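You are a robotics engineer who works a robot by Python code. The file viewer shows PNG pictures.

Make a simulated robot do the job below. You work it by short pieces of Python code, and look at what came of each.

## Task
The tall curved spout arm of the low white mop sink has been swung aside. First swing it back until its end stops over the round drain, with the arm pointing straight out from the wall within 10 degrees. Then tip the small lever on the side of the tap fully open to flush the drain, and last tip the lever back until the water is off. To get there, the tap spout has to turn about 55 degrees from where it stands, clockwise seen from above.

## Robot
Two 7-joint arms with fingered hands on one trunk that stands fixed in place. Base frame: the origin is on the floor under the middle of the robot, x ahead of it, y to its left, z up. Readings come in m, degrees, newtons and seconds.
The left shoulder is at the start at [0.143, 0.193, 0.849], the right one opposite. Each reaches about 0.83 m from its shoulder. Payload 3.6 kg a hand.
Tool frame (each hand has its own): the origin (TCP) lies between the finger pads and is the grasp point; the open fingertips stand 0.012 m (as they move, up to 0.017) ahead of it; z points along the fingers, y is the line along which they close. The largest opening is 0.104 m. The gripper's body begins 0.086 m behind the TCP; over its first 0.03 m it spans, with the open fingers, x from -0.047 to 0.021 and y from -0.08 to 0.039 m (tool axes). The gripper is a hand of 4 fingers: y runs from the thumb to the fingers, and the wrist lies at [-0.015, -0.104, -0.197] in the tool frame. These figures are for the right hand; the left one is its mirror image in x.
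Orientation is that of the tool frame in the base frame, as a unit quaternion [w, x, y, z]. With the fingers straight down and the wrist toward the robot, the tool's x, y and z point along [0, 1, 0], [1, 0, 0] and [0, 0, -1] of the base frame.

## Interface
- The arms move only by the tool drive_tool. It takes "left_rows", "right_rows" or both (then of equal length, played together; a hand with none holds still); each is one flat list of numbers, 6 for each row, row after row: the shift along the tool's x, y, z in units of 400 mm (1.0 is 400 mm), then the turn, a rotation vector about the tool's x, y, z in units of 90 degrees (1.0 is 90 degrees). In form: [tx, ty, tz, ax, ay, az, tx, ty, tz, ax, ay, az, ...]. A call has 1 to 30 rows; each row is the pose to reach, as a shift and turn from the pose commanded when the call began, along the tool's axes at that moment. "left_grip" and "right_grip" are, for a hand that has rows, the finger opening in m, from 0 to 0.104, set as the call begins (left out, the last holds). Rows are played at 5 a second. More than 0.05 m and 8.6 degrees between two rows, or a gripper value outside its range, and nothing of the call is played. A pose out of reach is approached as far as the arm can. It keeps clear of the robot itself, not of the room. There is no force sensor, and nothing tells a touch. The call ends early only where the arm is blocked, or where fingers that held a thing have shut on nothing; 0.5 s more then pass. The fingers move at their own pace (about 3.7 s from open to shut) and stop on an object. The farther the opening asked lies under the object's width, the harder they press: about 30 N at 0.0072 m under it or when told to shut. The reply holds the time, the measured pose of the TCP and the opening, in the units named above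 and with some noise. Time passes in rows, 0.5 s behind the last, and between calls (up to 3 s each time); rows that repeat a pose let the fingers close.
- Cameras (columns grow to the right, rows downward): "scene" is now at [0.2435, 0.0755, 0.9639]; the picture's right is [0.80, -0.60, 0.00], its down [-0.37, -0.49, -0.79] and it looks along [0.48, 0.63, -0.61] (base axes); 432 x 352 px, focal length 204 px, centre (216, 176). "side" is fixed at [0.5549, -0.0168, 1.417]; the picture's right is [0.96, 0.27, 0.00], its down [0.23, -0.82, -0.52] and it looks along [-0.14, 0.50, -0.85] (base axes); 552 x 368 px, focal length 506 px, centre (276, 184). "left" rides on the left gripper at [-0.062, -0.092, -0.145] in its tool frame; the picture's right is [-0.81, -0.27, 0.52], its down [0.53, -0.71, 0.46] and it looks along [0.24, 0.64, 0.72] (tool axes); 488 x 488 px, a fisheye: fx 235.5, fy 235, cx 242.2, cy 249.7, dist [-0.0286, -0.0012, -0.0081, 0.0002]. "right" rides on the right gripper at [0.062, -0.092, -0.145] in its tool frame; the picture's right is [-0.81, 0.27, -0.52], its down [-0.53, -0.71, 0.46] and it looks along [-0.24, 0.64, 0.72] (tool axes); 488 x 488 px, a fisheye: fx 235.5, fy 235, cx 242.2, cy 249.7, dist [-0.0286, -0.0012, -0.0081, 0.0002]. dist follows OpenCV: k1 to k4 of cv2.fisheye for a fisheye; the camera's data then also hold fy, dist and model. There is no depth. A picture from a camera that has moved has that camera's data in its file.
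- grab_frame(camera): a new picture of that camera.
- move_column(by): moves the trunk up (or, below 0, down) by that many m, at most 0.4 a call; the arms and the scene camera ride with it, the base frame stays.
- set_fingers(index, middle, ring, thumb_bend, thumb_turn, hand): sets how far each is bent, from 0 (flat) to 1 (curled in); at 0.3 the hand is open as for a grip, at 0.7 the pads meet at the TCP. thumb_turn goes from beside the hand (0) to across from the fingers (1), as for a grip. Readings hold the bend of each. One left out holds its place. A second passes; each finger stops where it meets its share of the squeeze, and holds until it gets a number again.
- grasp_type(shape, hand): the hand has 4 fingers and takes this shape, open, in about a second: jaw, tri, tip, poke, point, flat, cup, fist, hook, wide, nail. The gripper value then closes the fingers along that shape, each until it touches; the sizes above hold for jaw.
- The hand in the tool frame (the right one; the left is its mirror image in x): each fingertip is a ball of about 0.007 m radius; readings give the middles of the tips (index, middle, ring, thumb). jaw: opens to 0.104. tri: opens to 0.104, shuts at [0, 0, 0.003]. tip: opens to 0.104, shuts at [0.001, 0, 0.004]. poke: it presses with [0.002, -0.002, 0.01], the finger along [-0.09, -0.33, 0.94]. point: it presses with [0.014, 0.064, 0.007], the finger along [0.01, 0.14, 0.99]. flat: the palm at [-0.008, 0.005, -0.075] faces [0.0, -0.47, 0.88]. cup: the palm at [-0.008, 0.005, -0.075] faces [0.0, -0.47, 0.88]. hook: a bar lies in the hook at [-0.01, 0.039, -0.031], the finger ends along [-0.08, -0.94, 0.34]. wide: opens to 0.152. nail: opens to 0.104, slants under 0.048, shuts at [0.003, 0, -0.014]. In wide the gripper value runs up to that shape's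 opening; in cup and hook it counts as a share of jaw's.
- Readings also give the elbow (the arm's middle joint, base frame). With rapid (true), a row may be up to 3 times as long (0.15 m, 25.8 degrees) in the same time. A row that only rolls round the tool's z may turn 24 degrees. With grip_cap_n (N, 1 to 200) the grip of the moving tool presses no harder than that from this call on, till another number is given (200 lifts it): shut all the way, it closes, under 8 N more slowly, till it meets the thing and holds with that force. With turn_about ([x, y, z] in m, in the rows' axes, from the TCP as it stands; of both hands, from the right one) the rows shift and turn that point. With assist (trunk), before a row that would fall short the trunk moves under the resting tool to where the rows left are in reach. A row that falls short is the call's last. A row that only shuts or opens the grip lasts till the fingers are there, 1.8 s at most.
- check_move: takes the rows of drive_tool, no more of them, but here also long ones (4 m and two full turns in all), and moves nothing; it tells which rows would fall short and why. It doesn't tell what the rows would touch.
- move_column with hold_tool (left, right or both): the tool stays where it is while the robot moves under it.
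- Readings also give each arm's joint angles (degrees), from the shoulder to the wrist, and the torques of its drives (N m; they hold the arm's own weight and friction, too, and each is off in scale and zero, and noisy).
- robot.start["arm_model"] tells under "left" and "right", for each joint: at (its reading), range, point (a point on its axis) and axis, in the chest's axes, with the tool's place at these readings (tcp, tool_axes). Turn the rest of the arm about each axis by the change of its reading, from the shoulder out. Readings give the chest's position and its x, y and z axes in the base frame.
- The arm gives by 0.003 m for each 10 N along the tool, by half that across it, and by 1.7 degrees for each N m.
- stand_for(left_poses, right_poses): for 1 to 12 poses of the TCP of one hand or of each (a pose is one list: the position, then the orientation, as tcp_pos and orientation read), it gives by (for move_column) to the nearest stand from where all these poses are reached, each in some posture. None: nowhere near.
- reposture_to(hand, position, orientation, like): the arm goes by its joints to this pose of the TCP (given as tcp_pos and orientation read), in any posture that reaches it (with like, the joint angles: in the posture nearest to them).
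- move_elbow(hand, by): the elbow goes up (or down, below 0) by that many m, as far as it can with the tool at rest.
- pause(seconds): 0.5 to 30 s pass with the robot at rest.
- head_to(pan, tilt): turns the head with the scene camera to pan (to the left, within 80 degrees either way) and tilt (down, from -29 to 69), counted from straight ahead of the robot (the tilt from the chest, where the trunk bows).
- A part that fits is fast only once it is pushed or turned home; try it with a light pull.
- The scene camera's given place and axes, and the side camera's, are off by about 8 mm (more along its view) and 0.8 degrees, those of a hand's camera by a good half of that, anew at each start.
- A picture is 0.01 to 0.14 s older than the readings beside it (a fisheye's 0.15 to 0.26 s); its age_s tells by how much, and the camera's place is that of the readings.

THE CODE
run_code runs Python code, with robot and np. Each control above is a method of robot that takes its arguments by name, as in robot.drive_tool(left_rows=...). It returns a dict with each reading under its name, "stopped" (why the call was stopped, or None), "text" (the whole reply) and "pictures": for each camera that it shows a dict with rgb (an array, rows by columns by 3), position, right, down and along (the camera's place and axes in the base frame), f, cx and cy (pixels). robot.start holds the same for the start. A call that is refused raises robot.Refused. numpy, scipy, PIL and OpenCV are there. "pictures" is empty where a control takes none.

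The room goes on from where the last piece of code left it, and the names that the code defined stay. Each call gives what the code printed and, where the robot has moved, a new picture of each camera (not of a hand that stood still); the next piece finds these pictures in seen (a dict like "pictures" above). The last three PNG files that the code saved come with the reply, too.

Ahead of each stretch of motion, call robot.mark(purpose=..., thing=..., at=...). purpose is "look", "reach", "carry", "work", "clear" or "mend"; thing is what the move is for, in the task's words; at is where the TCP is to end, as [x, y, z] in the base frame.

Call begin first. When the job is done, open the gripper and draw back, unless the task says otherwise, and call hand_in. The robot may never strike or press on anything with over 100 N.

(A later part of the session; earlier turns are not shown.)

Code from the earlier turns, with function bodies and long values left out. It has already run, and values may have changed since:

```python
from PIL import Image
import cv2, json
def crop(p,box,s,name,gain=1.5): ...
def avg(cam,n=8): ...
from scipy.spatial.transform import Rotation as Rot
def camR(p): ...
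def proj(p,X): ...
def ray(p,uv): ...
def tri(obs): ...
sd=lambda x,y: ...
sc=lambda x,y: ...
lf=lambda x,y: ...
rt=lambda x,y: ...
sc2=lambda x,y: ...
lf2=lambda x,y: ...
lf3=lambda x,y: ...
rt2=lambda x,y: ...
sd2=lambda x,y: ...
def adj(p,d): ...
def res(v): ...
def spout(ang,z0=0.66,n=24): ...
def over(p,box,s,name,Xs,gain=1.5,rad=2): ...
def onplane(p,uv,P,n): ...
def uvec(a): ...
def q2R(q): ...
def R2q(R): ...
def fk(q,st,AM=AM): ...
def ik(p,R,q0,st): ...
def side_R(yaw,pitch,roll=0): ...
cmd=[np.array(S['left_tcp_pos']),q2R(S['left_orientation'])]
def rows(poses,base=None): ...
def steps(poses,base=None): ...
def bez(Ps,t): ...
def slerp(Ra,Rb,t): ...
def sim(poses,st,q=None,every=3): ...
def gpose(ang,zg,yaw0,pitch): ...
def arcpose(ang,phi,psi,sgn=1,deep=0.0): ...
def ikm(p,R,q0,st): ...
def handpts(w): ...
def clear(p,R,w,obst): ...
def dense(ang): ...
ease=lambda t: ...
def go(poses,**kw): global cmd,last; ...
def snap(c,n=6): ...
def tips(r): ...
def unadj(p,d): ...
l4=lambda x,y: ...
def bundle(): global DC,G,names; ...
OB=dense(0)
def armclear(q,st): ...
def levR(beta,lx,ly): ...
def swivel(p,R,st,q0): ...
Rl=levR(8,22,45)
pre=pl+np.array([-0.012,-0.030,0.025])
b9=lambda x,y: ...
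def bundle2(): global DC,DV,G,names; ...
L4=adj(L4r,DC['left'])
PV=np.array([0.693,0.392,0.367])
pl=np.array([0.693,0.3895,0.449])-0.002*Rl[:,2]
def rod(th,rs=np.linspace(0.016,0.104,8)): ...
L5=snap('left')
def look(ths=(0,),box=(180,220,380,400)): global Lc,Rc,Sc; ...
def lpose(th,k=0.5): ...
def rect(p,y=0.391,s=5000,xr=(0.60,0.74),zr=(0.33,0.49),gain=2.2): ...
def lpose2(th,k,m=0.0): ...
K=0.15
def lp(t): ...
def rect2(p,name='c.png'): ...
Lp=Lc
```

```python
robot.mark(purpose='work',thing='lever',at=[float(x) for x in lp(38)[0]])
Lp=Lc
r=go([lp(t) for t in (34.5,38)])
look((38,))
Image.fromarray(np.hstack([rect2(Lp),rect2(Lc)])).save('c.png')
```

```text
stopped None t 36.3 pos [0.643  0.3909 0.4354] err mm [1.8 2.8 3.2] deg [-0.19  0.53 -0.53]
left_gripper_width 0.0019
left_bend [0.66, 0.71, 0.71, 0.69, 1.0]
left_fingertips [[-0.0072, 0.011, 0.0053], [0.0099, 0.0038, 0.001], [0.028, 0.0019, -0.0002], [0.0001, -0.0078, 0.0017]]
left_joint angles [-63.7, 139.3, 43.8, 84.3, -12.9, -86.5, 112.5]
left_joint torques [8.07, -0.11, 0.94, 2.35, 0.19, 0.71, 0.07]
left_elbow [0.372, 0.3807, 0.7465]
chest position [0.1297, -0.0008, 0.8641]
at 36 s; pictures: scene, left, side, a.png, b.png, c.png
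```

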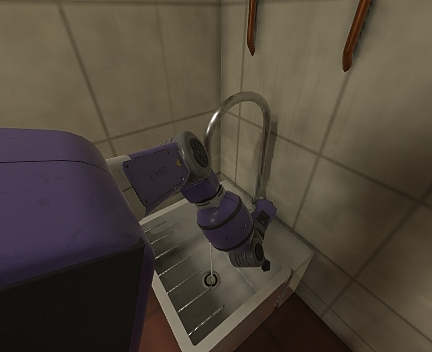

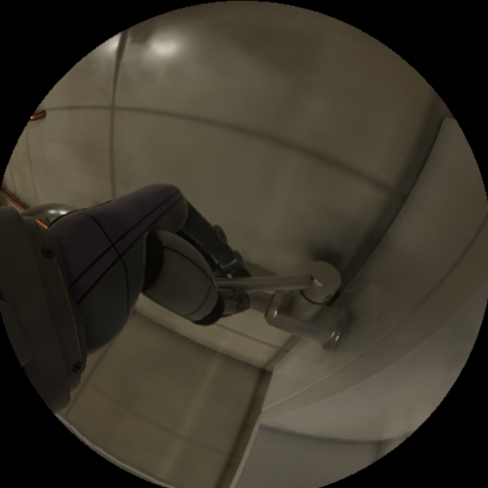

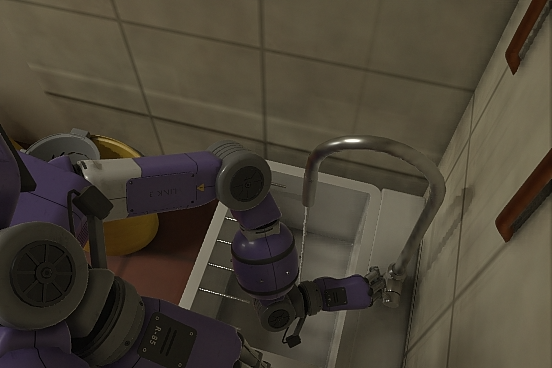

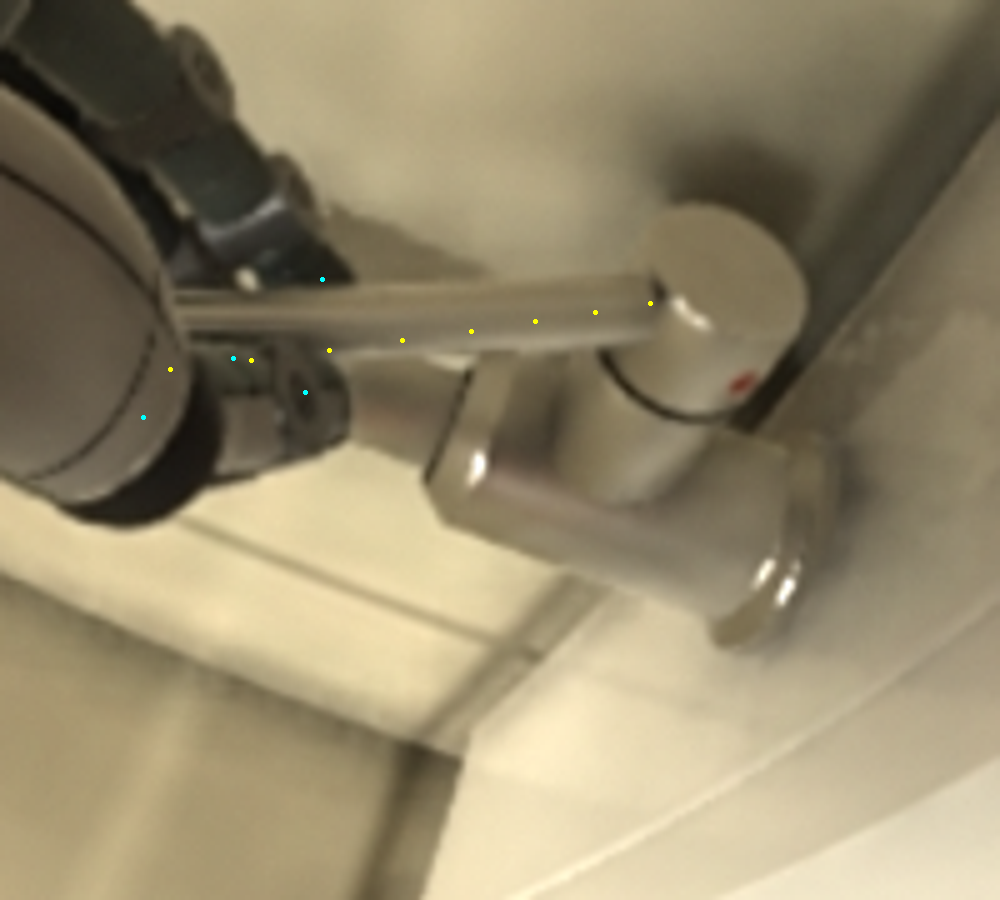

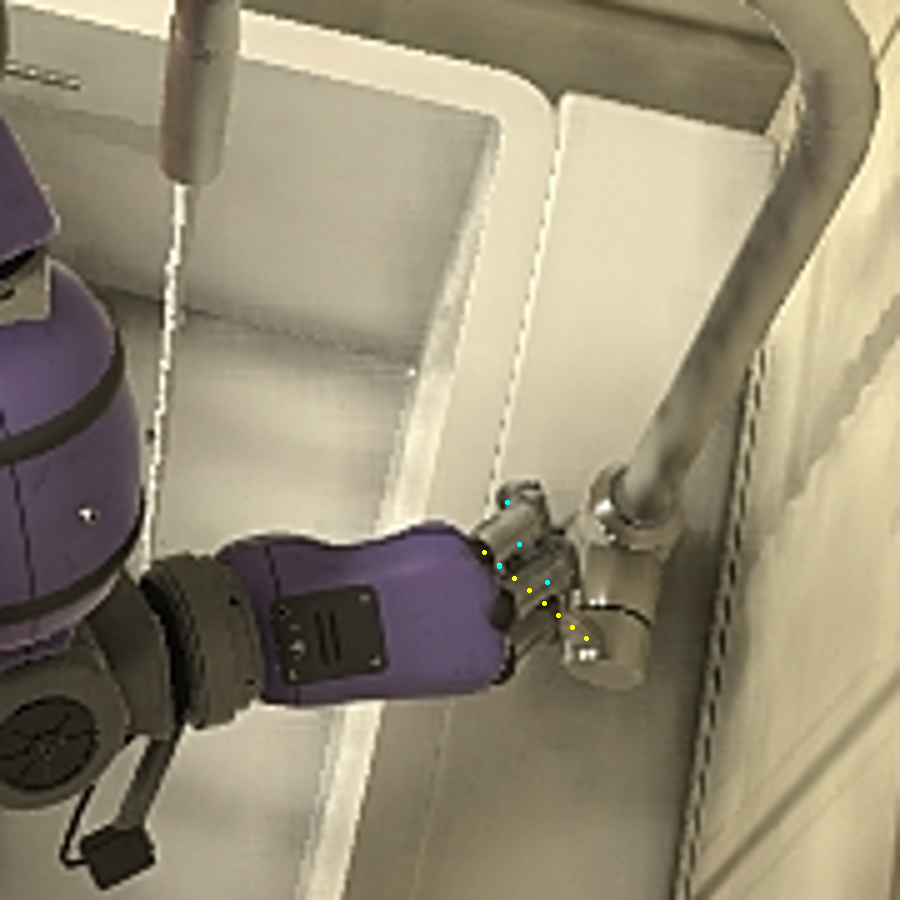

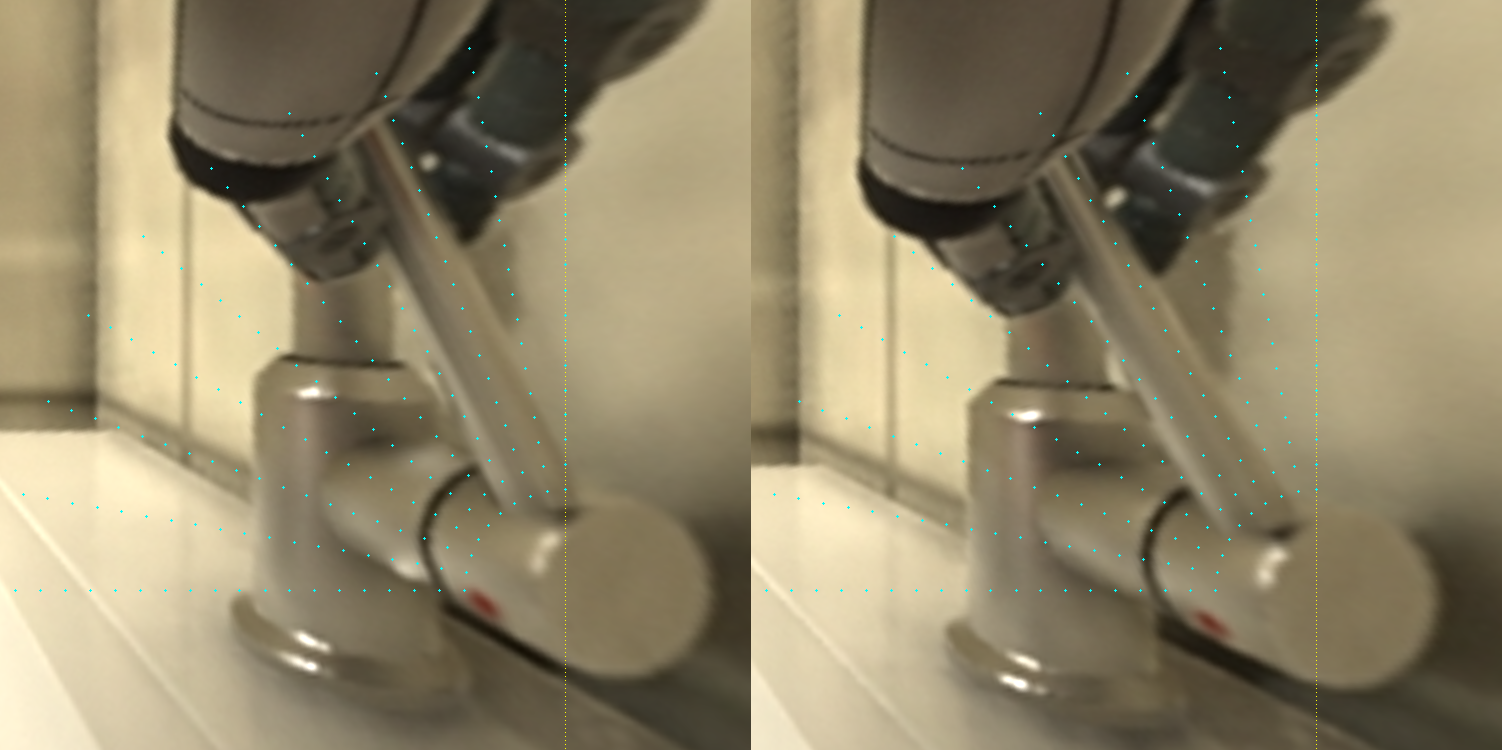

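```python
def lag(r,th):
    t=np.radians(th); tang=np.array([-np.cos(t),0,-np.sin(t)])
    return -1000*(np.array(r['left_tcp_pos'])-cmd[0])@tang, 1000*r['left_fingertips'][0][1]
print(lag(last,38))
Lp=snap('left')
TH=38
for nxt in (44,50):
    robot.mark(purpose='work',thing='lever',at=[float(x) for x in lp(nxt)[0]])
    r=go([lp((TH+nxt)/2),lp(nxt)]); TH=nxt
    a_,b_=lag(r,TH); print('lag',TH,a_,b_)
    if r['stopped'] or a_+b_>17.3: break
look((TH,))
Image.fromarray(np.hstack([rect2(Lp),rect2(Lc)])).save('c.png')
```

```text
(np.float64(3.384501498827203), 11.0)
stopped None t 37.1 pos [0.6391 0.3923 0.432 ] err mm [4.4 4.2 5.6] deg [-0.69  0.25 -0.64]
left_gripper_width 0.0028
left_bend [0.65, 0.71, 0.71, 0.68, 1.0]
left_fingertips [[-0.0072, 0.011, 0.0053], [0.0099, 0.0038, 0.001], [0.028, 0.0019, -0.0002], [0.0001, -0.007, 0.0015]]
left_joint angles [-64.9, 139.4, 43.7, 84.0, -14.2, -87.7, 114.2]
left_joint torques [6.19, -0.37, 0.19, 3.03, 0.6, 1.01, -0.03]
left_elbow [0.3695, 0.3796, 0.7421]
chest position [0.1297, -0.0009, 0.8641]
lag 44 7.054173108469788 11.0
at 37 s; pictures: scene, left, side, a.png, b.png, c.png
```

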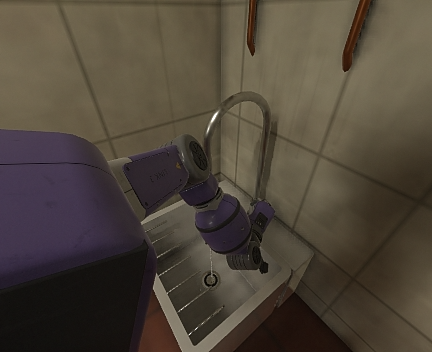

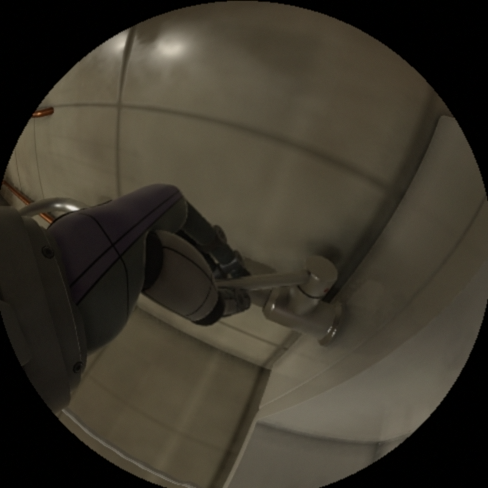

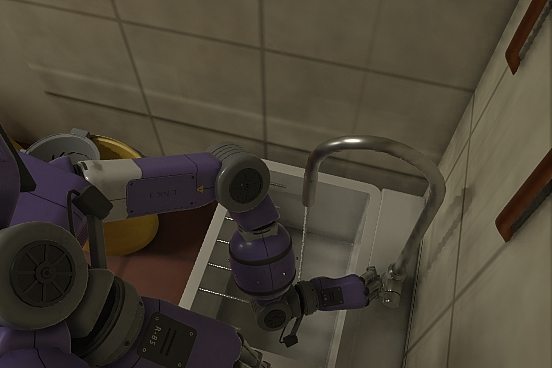

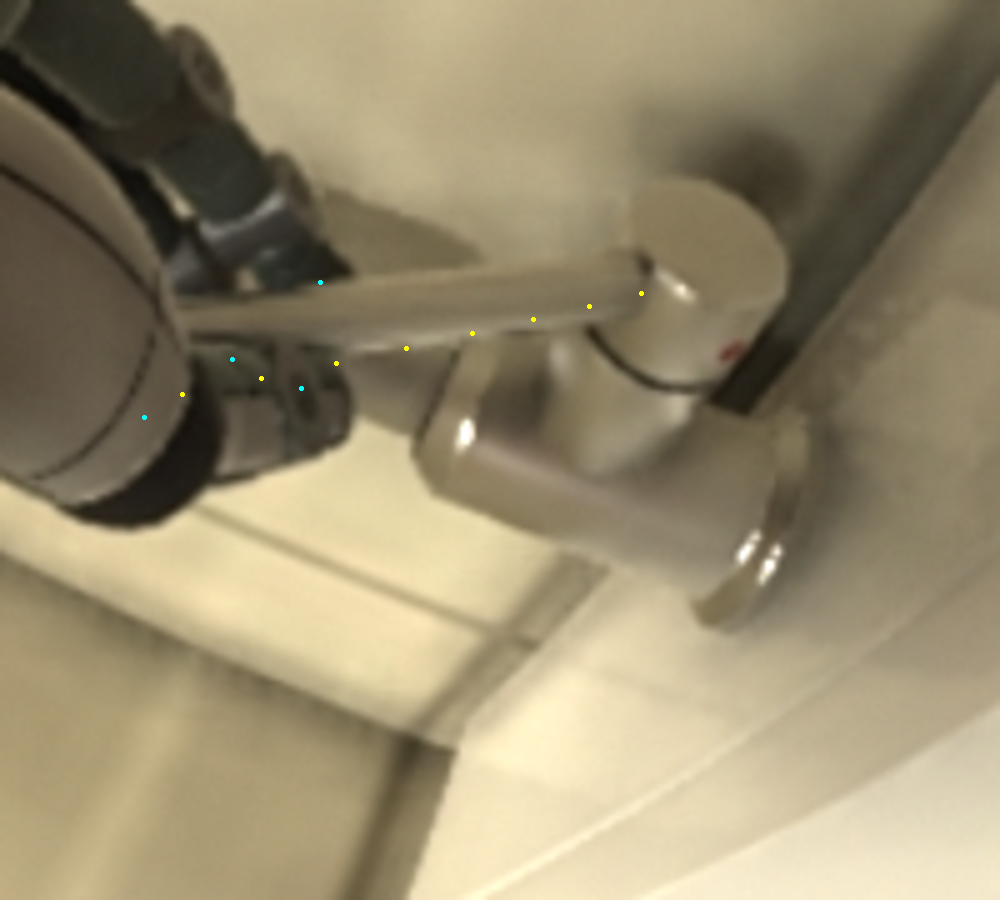

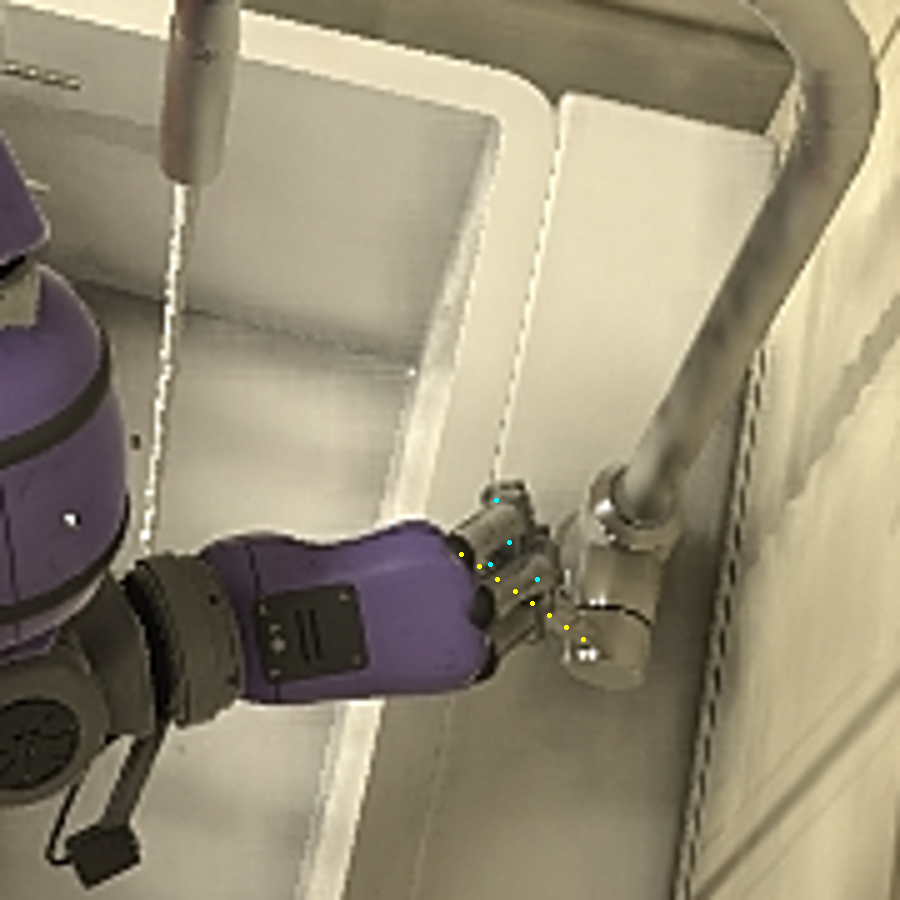

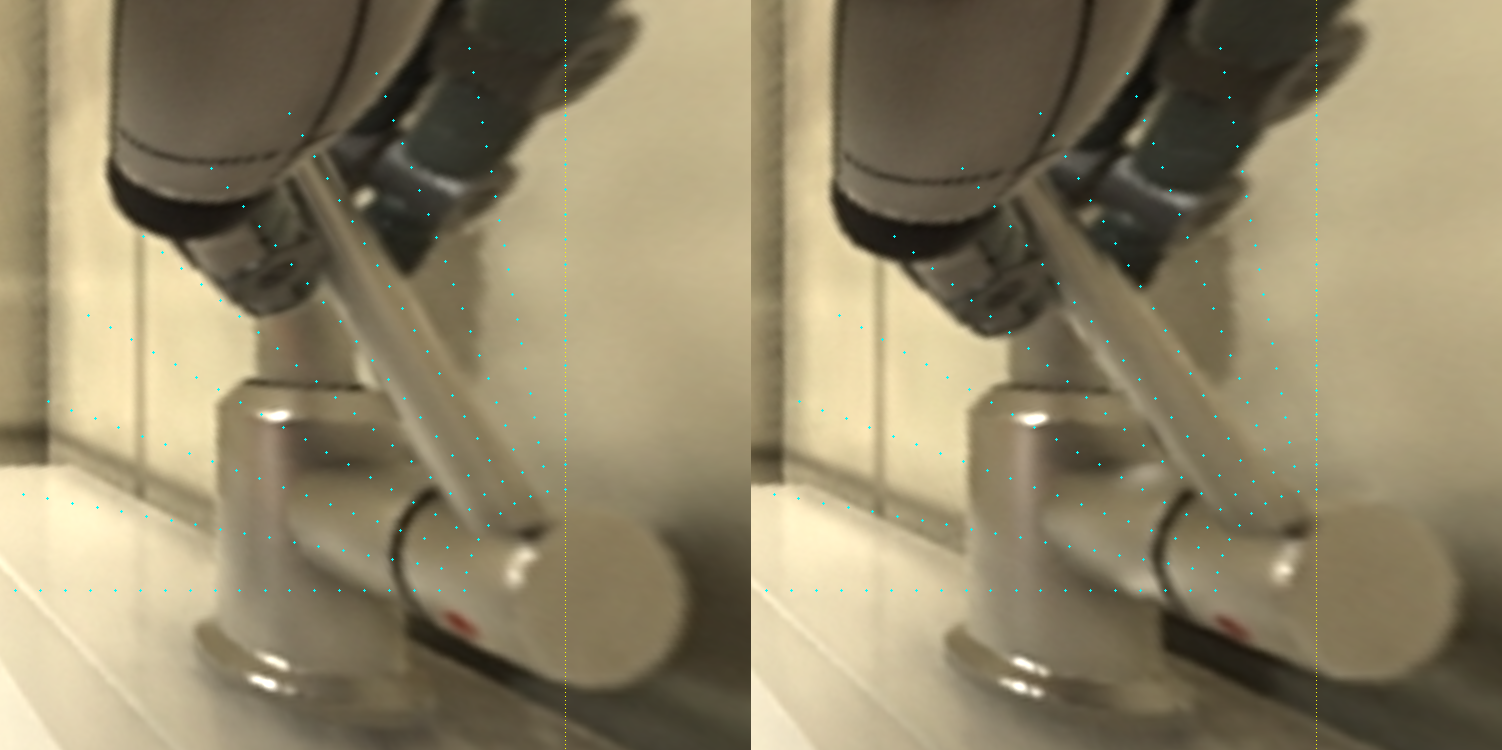

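```python
Lp=snap('left'); Sp=snap('side'); Rp=snap('right')
nxt=49
robot.mark(purpose='work',thing='lever',at=[float(x) for x in lp(nxt)[0]])
r=go([lp((TH+nxt)/2),lp(nxt)]); TH=nxt; print(lag(r,TH))
look((TH,))
Image.fromarray(np.hstack([rect2(Lp),rect2(Lc)])).save('c.png')
```

```text
stopped None t 37.9 pos [0.6353 0.3915 0.4298] err mm [5.6 3.4 8.7] deg [-0.66  0.55 -0.77]
left_gripper_width 0.0022
left_bend [0.61, 0.71, 0.71, 0.72, 1.0]
left_fingertips [[-0.007, 0.0148, 0.0053], [0.0099, 0.0038, 0.001], [0.028, 0.0019, -0.0002], [-0.0005, -0.0049, 0.0013]]
left_joint angles [-66.0, 139.9, 43.9, 83.2, -14.5, -88.8, 115.0]
left_joint torques [3.7, -0.08, -0.89, 4.08, 1.15, 2.29, 0.01]
left_elbow [0.3672, 0.3788, 0.7359]
chest position [0.1291, 0.0002, 0.8631]
(np.float64(10.21494993212602), 14.8)
at 38 s; pictures: scene, side, a.png, b.png, c.png
```

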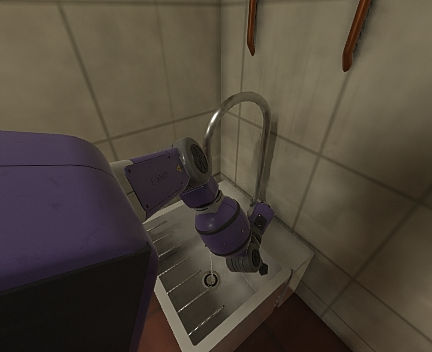

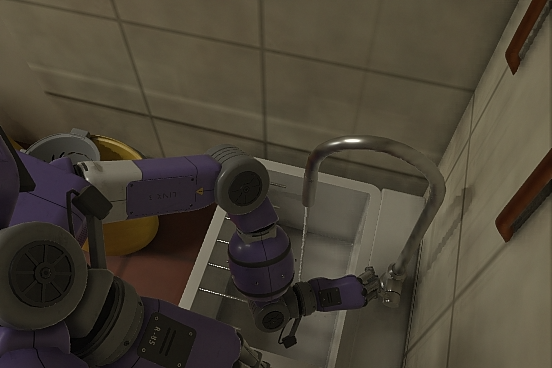

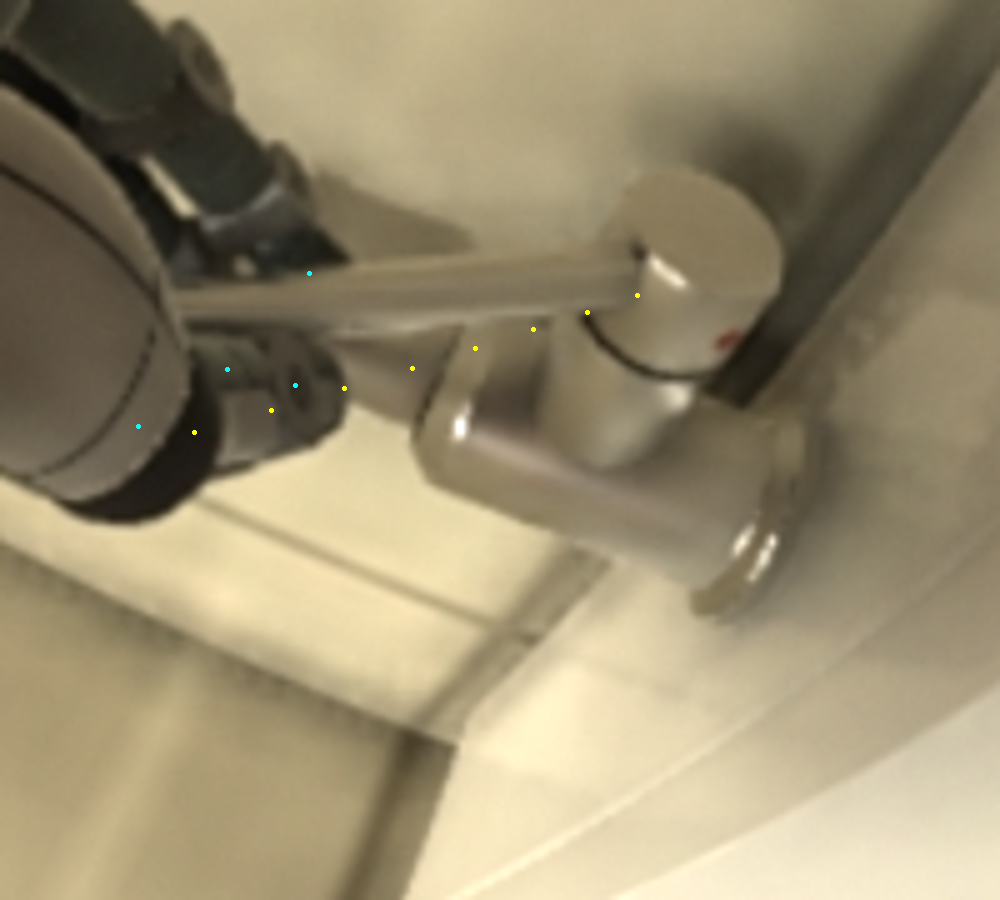

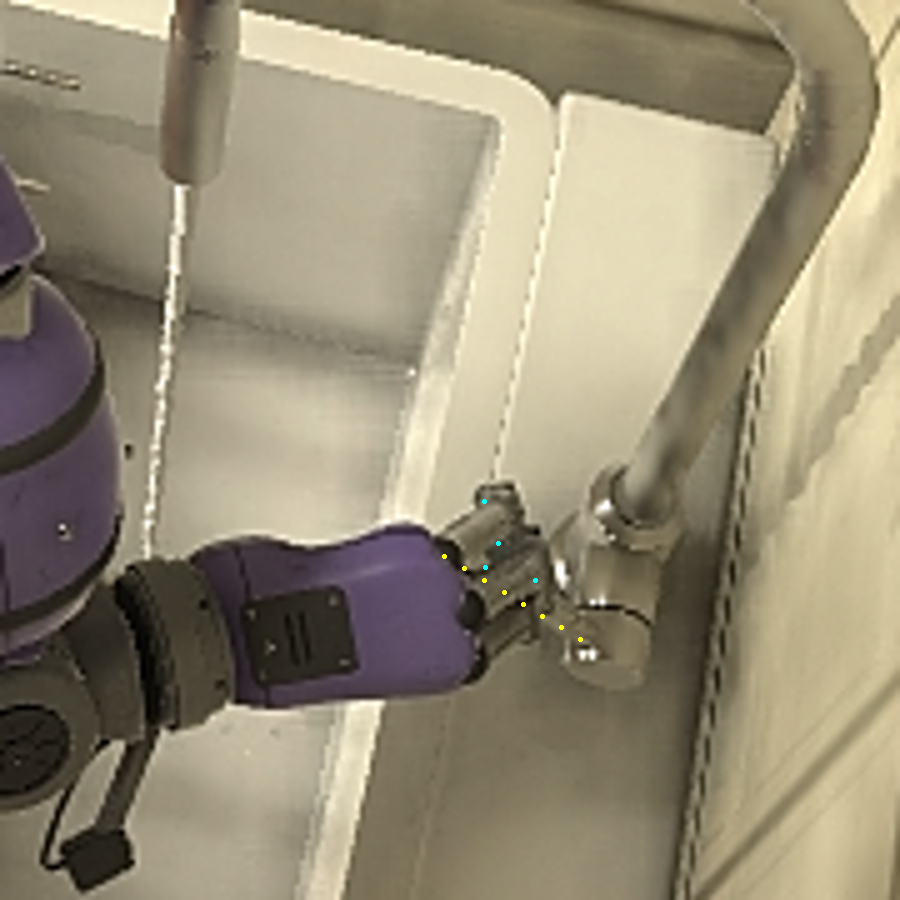

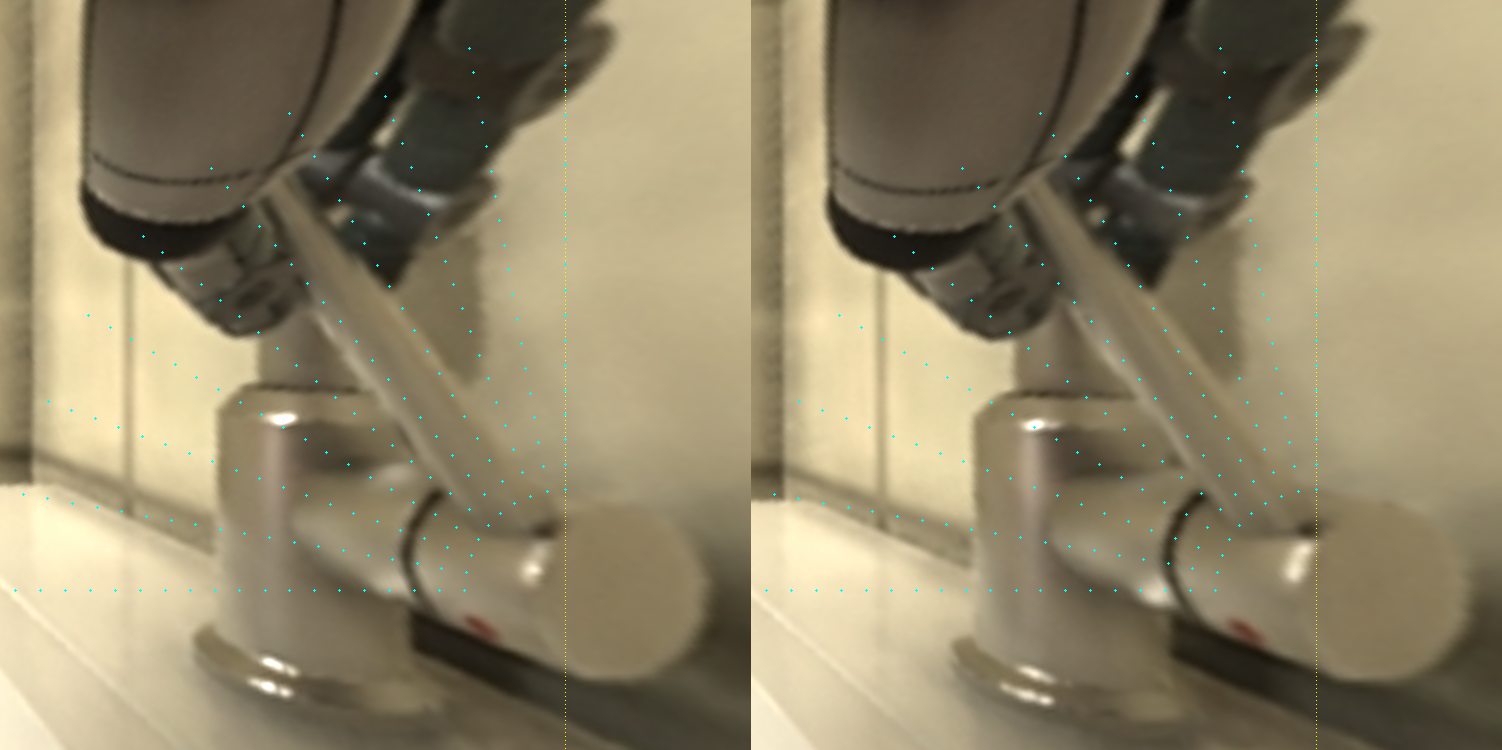

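```python
r=robot.pause(seconds=2.0)
Lopen=snap('left'); Sopen=snap('side'); Ropen=snap('right')
robot.mark(purpose='work',thing='lever',at=[float(x) for x in lp(-4)[0]])
r=go([lp(t) for t in (46,41,35,29,23,17,11,6,2,-1.5,-4)]); TH=-4; print(lag(r,TH))
look((0,))
Image.fromarray(np.hstack([rect(p,xr=(0.62,0.725)) for p in (L5,Lopen,Lc)])).save('c.png')
```

```text
stopped None t 42.5 pos [0.696  0.3935 0.4503] err mm [-2.1  5.4  0.2] deg [-0.08  0.34 -0.2 ]
left_gripper_width 0.0024
left_bend [0.71, 0.71, 0.71, 0.68, 1.0]
left_fingertips [[-0.005, 0.0033, 0.0024], [0.0099, 0.0038, 0.001], [0.028, 0.0019, -0.0002], [0.0038, -0.0098, 0.0025]]
left_joint angles [-56.4, 141.2, 45.5, 78.7, -0.4, -69.8, 98.5]
left_joint torques [17.02, 3.37, 5.28, 0.55, -1.61, 0.54, 0.34]
left_elbow [0.3916, 0.3727, 0.776]
chest position [0.1294, 0.0007, 0.863]
(np.float64(-2.14422784521793), 3.3)
at 43 s; pictures: scene, left, side, a.png, b.png, c.png
```

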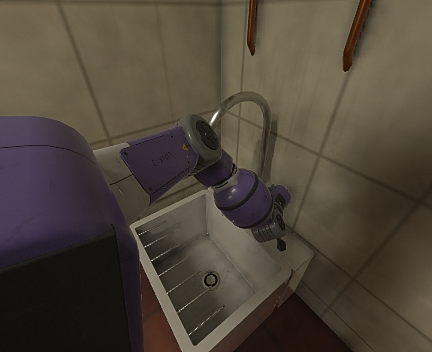

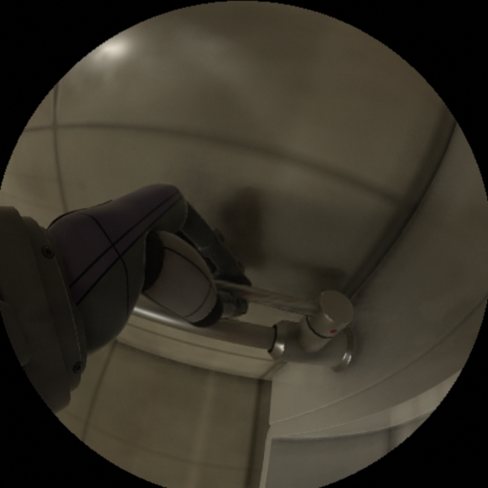

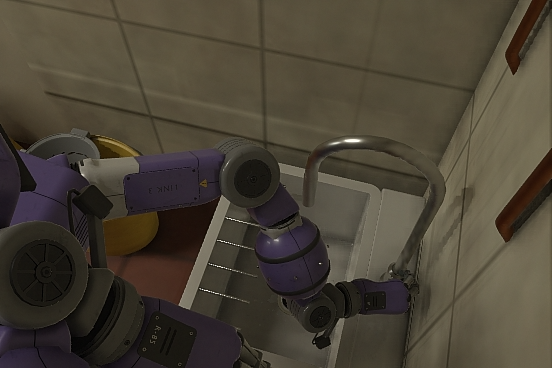

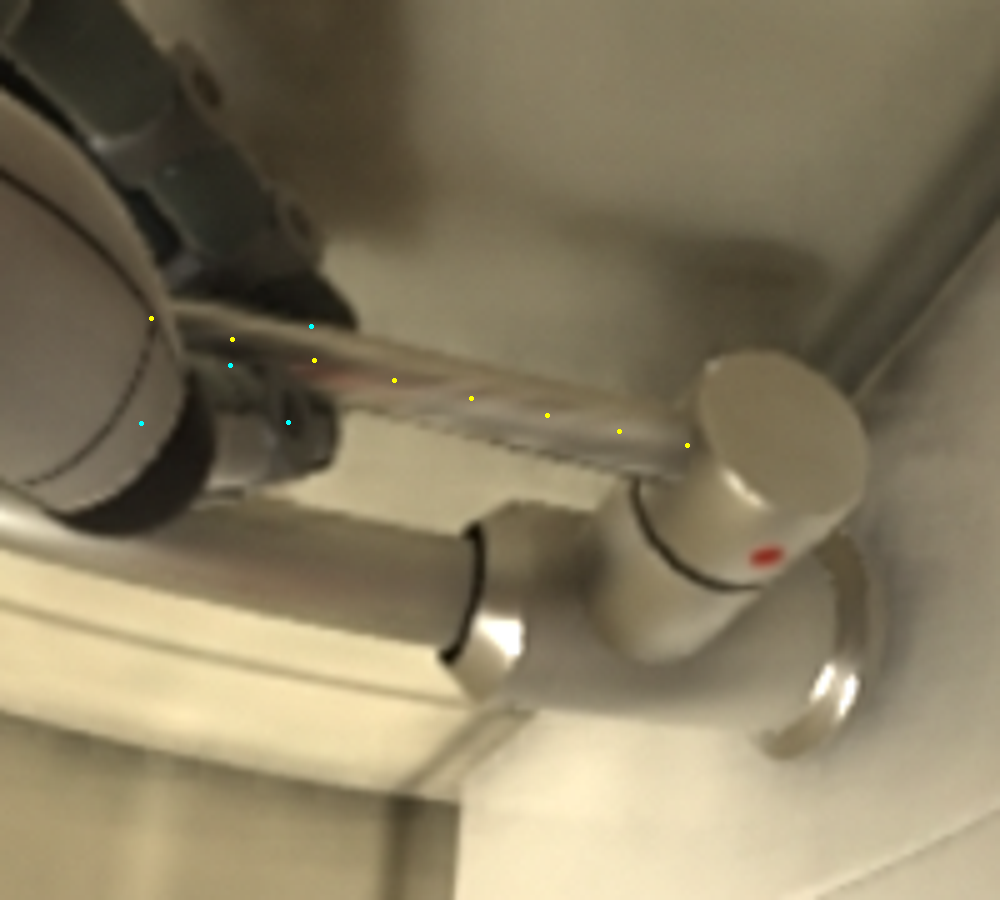

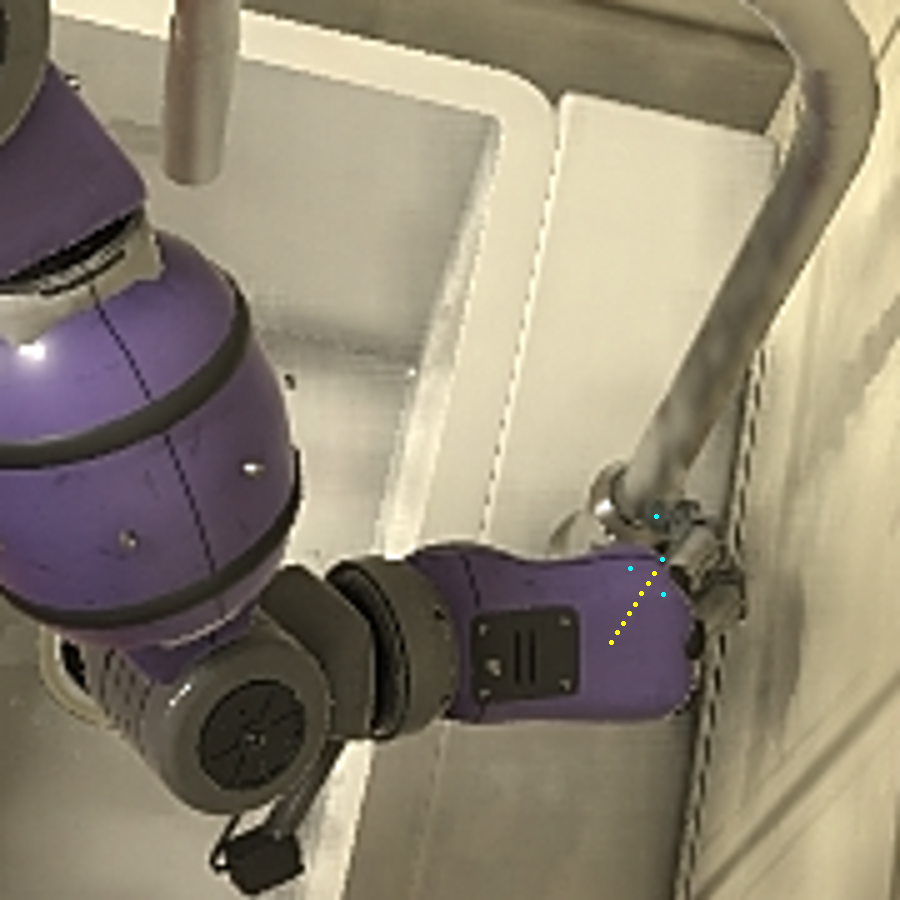

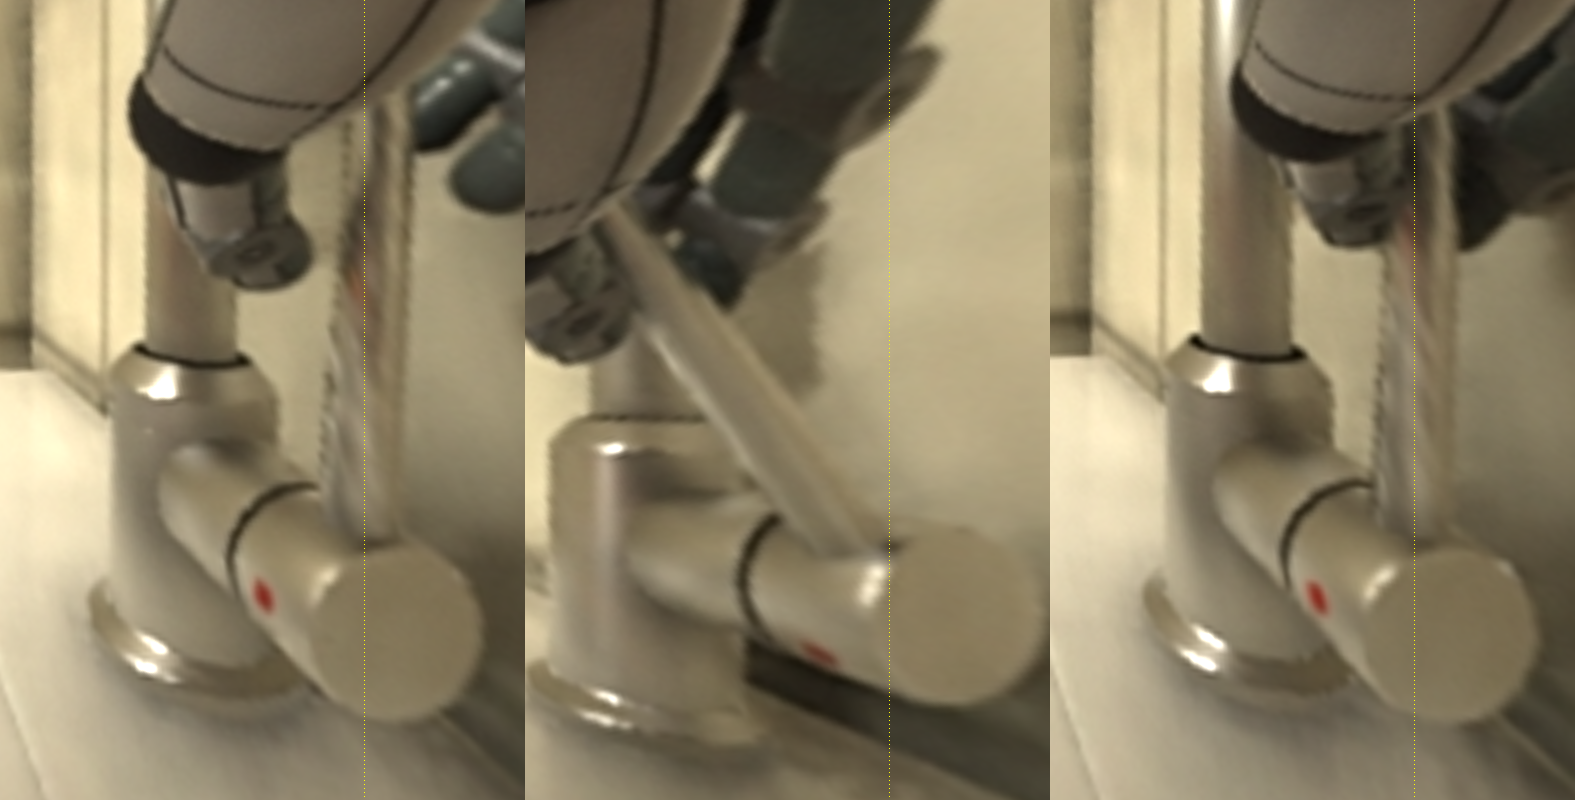

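```python
Lp=snap('left')
robot.mark(purpose='work',thing='lever',at=[float(x) for x in lp(-7)[0]])
r=go([lp(-6),lp(-7)]); TH=-7; print(lag(r,TH))
look((0,))
Image.fromarray(np.hstack([rect(p,xr=(0.63,0.725)) for p in (L5,Lp,Lc)])).save('c.png')
```

```text
stopped None t 43.5 pos [0.6991 0.3935 0.4501] err mm [-3.4  5.4  0.4] deg [-0.02  0.24 -0.09]
left_gripper_width 0.0033
left_bend [0.72, 0.71, 0.71, 0.67, 1.0]
left_fingertips [[-0.0061, 0.0015, 0.0019], [0.0099, 0.0038, 0.001], [0.028, 0.0019, -0.0002], [0.0038, -0.0098, 0.0025]]
left_joint angles [-55.9, 141.6, 45.6, 77.7, 1.3, -67.9, 96.8]
left_joint torques [16.8, 4.55, 6.26, 0.29, -2.04, 1.31, 0.5]
left_elbow [0.3925, 0.368, 0.7755]
chest position [0.129, 0.0007, 0.8631]
(np.float64(-3.399016645067443), 1.5)
at 43 s; pictures: scene, left, side, a.png, b.png, c.png
```

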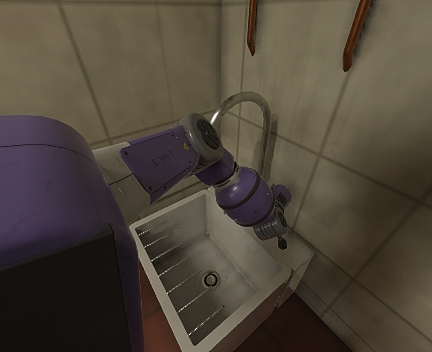

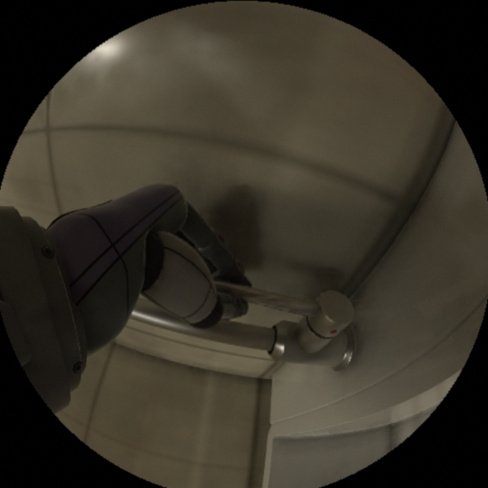

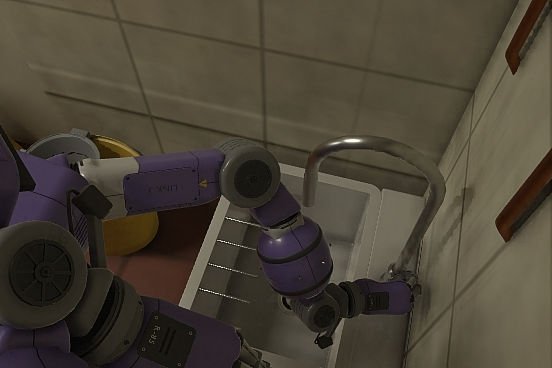

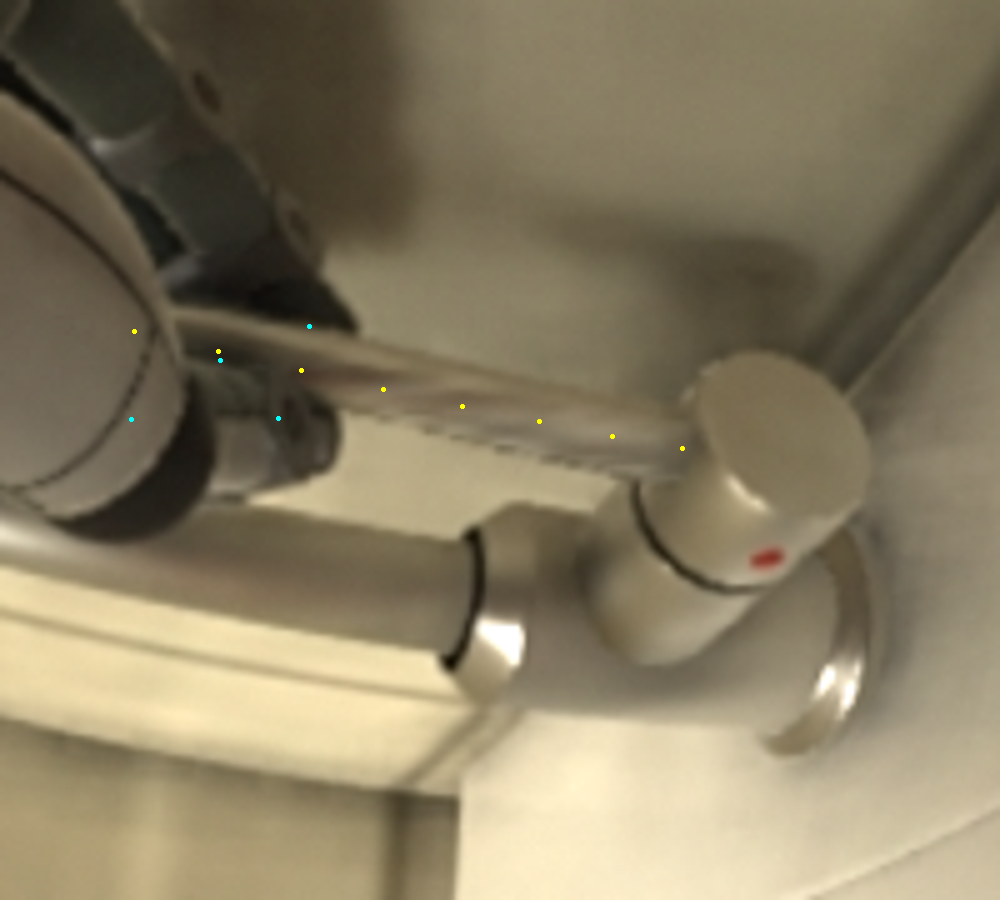

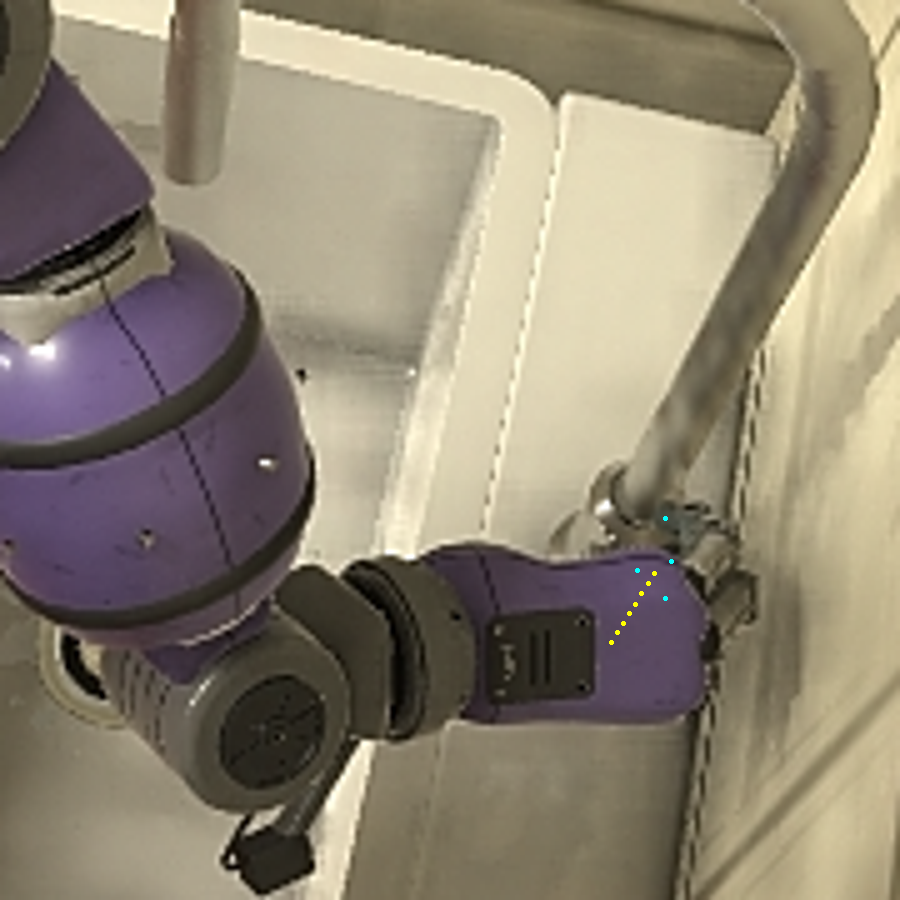

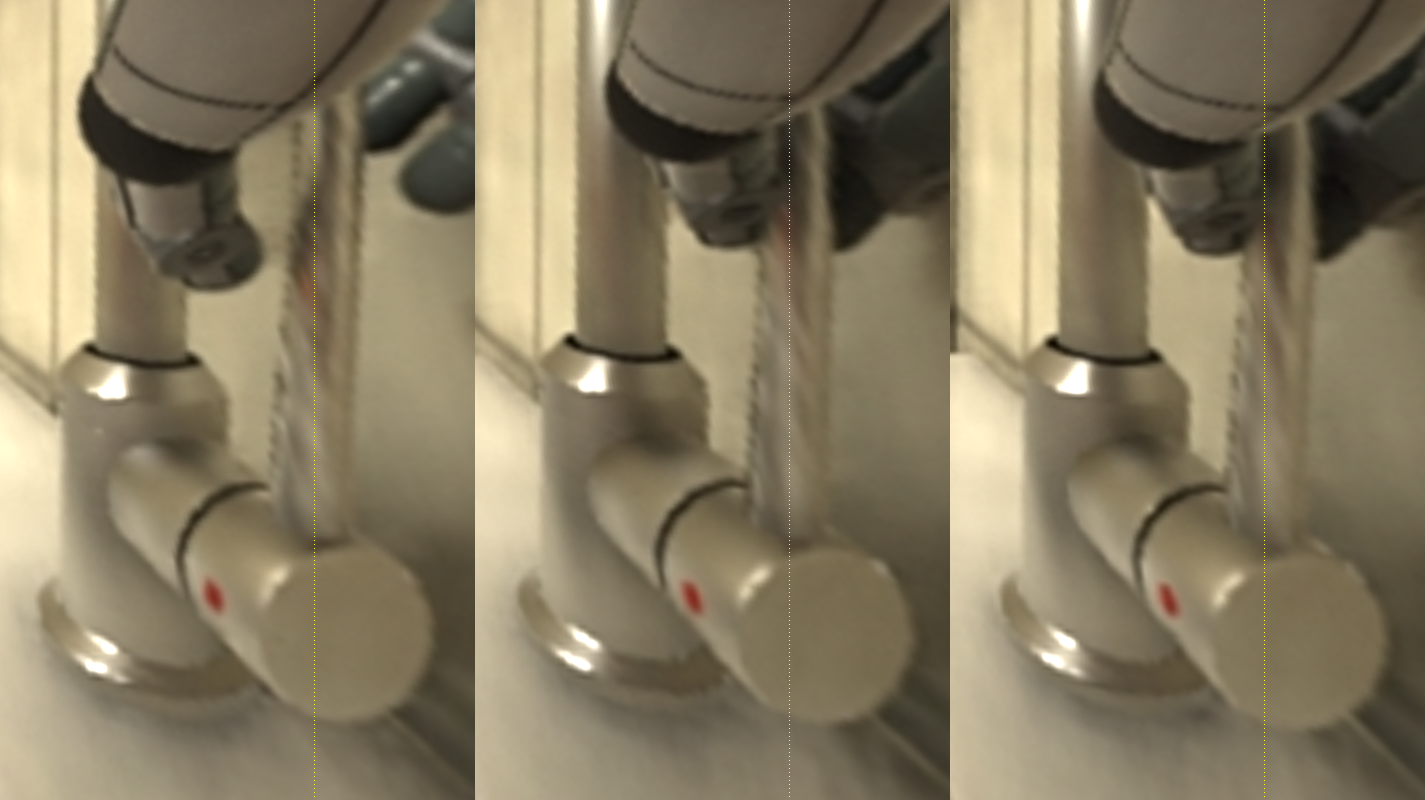

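```python
path=[lp(t) for t in (-7,-6.3,-5,-3.6,-2.2,-1,-0.5)]+[(bez([pl,[0.693,0.370,0.466],pre],t),Rl) for t in (0.15,0.42,0.75,1)]
robot.mark(purpose='clear',thing='lever',at=[float(x) for x in pre])
r=go(path,left_grip=0.038)
look((0,))
Image.fromarray(np.hstack([rect(p,xr=(0.63,0.725)) for p in (L4,Lc)])).save('c.png')
```

```text
stopped None t 47.2 pos [0.6859 0.3554 0.4795] err mm [0.9 0.4 0.5] deg [-0.33  0.18 -0.15]
left_gripper_width 0.038
left_bend [0.56, 0.56, 0.55, 0.56, 1.0]
left_fingertips [[-0.0059, 0.0266, 0.004], [0.0108, 0.0257, 0.0032], [0.0278, 0.0264, 0.0], [-0.0016, -0.0277, 0.0027]]
left_joint angles [-53.3, 140.9, 46.5, 88.3, 0.0, -78.4, 96.8]
left_joint torques [14.35, -0.77, 4.02, -1.16, -0.64, -0.6, 0.05]
left_elbow [0.3942, 0.3753, 0.7889]
chest position [0.1296, -0.0004, 0.863]
at 47 s; pictures: scene, left, side, a.png, b.png, c.png
```

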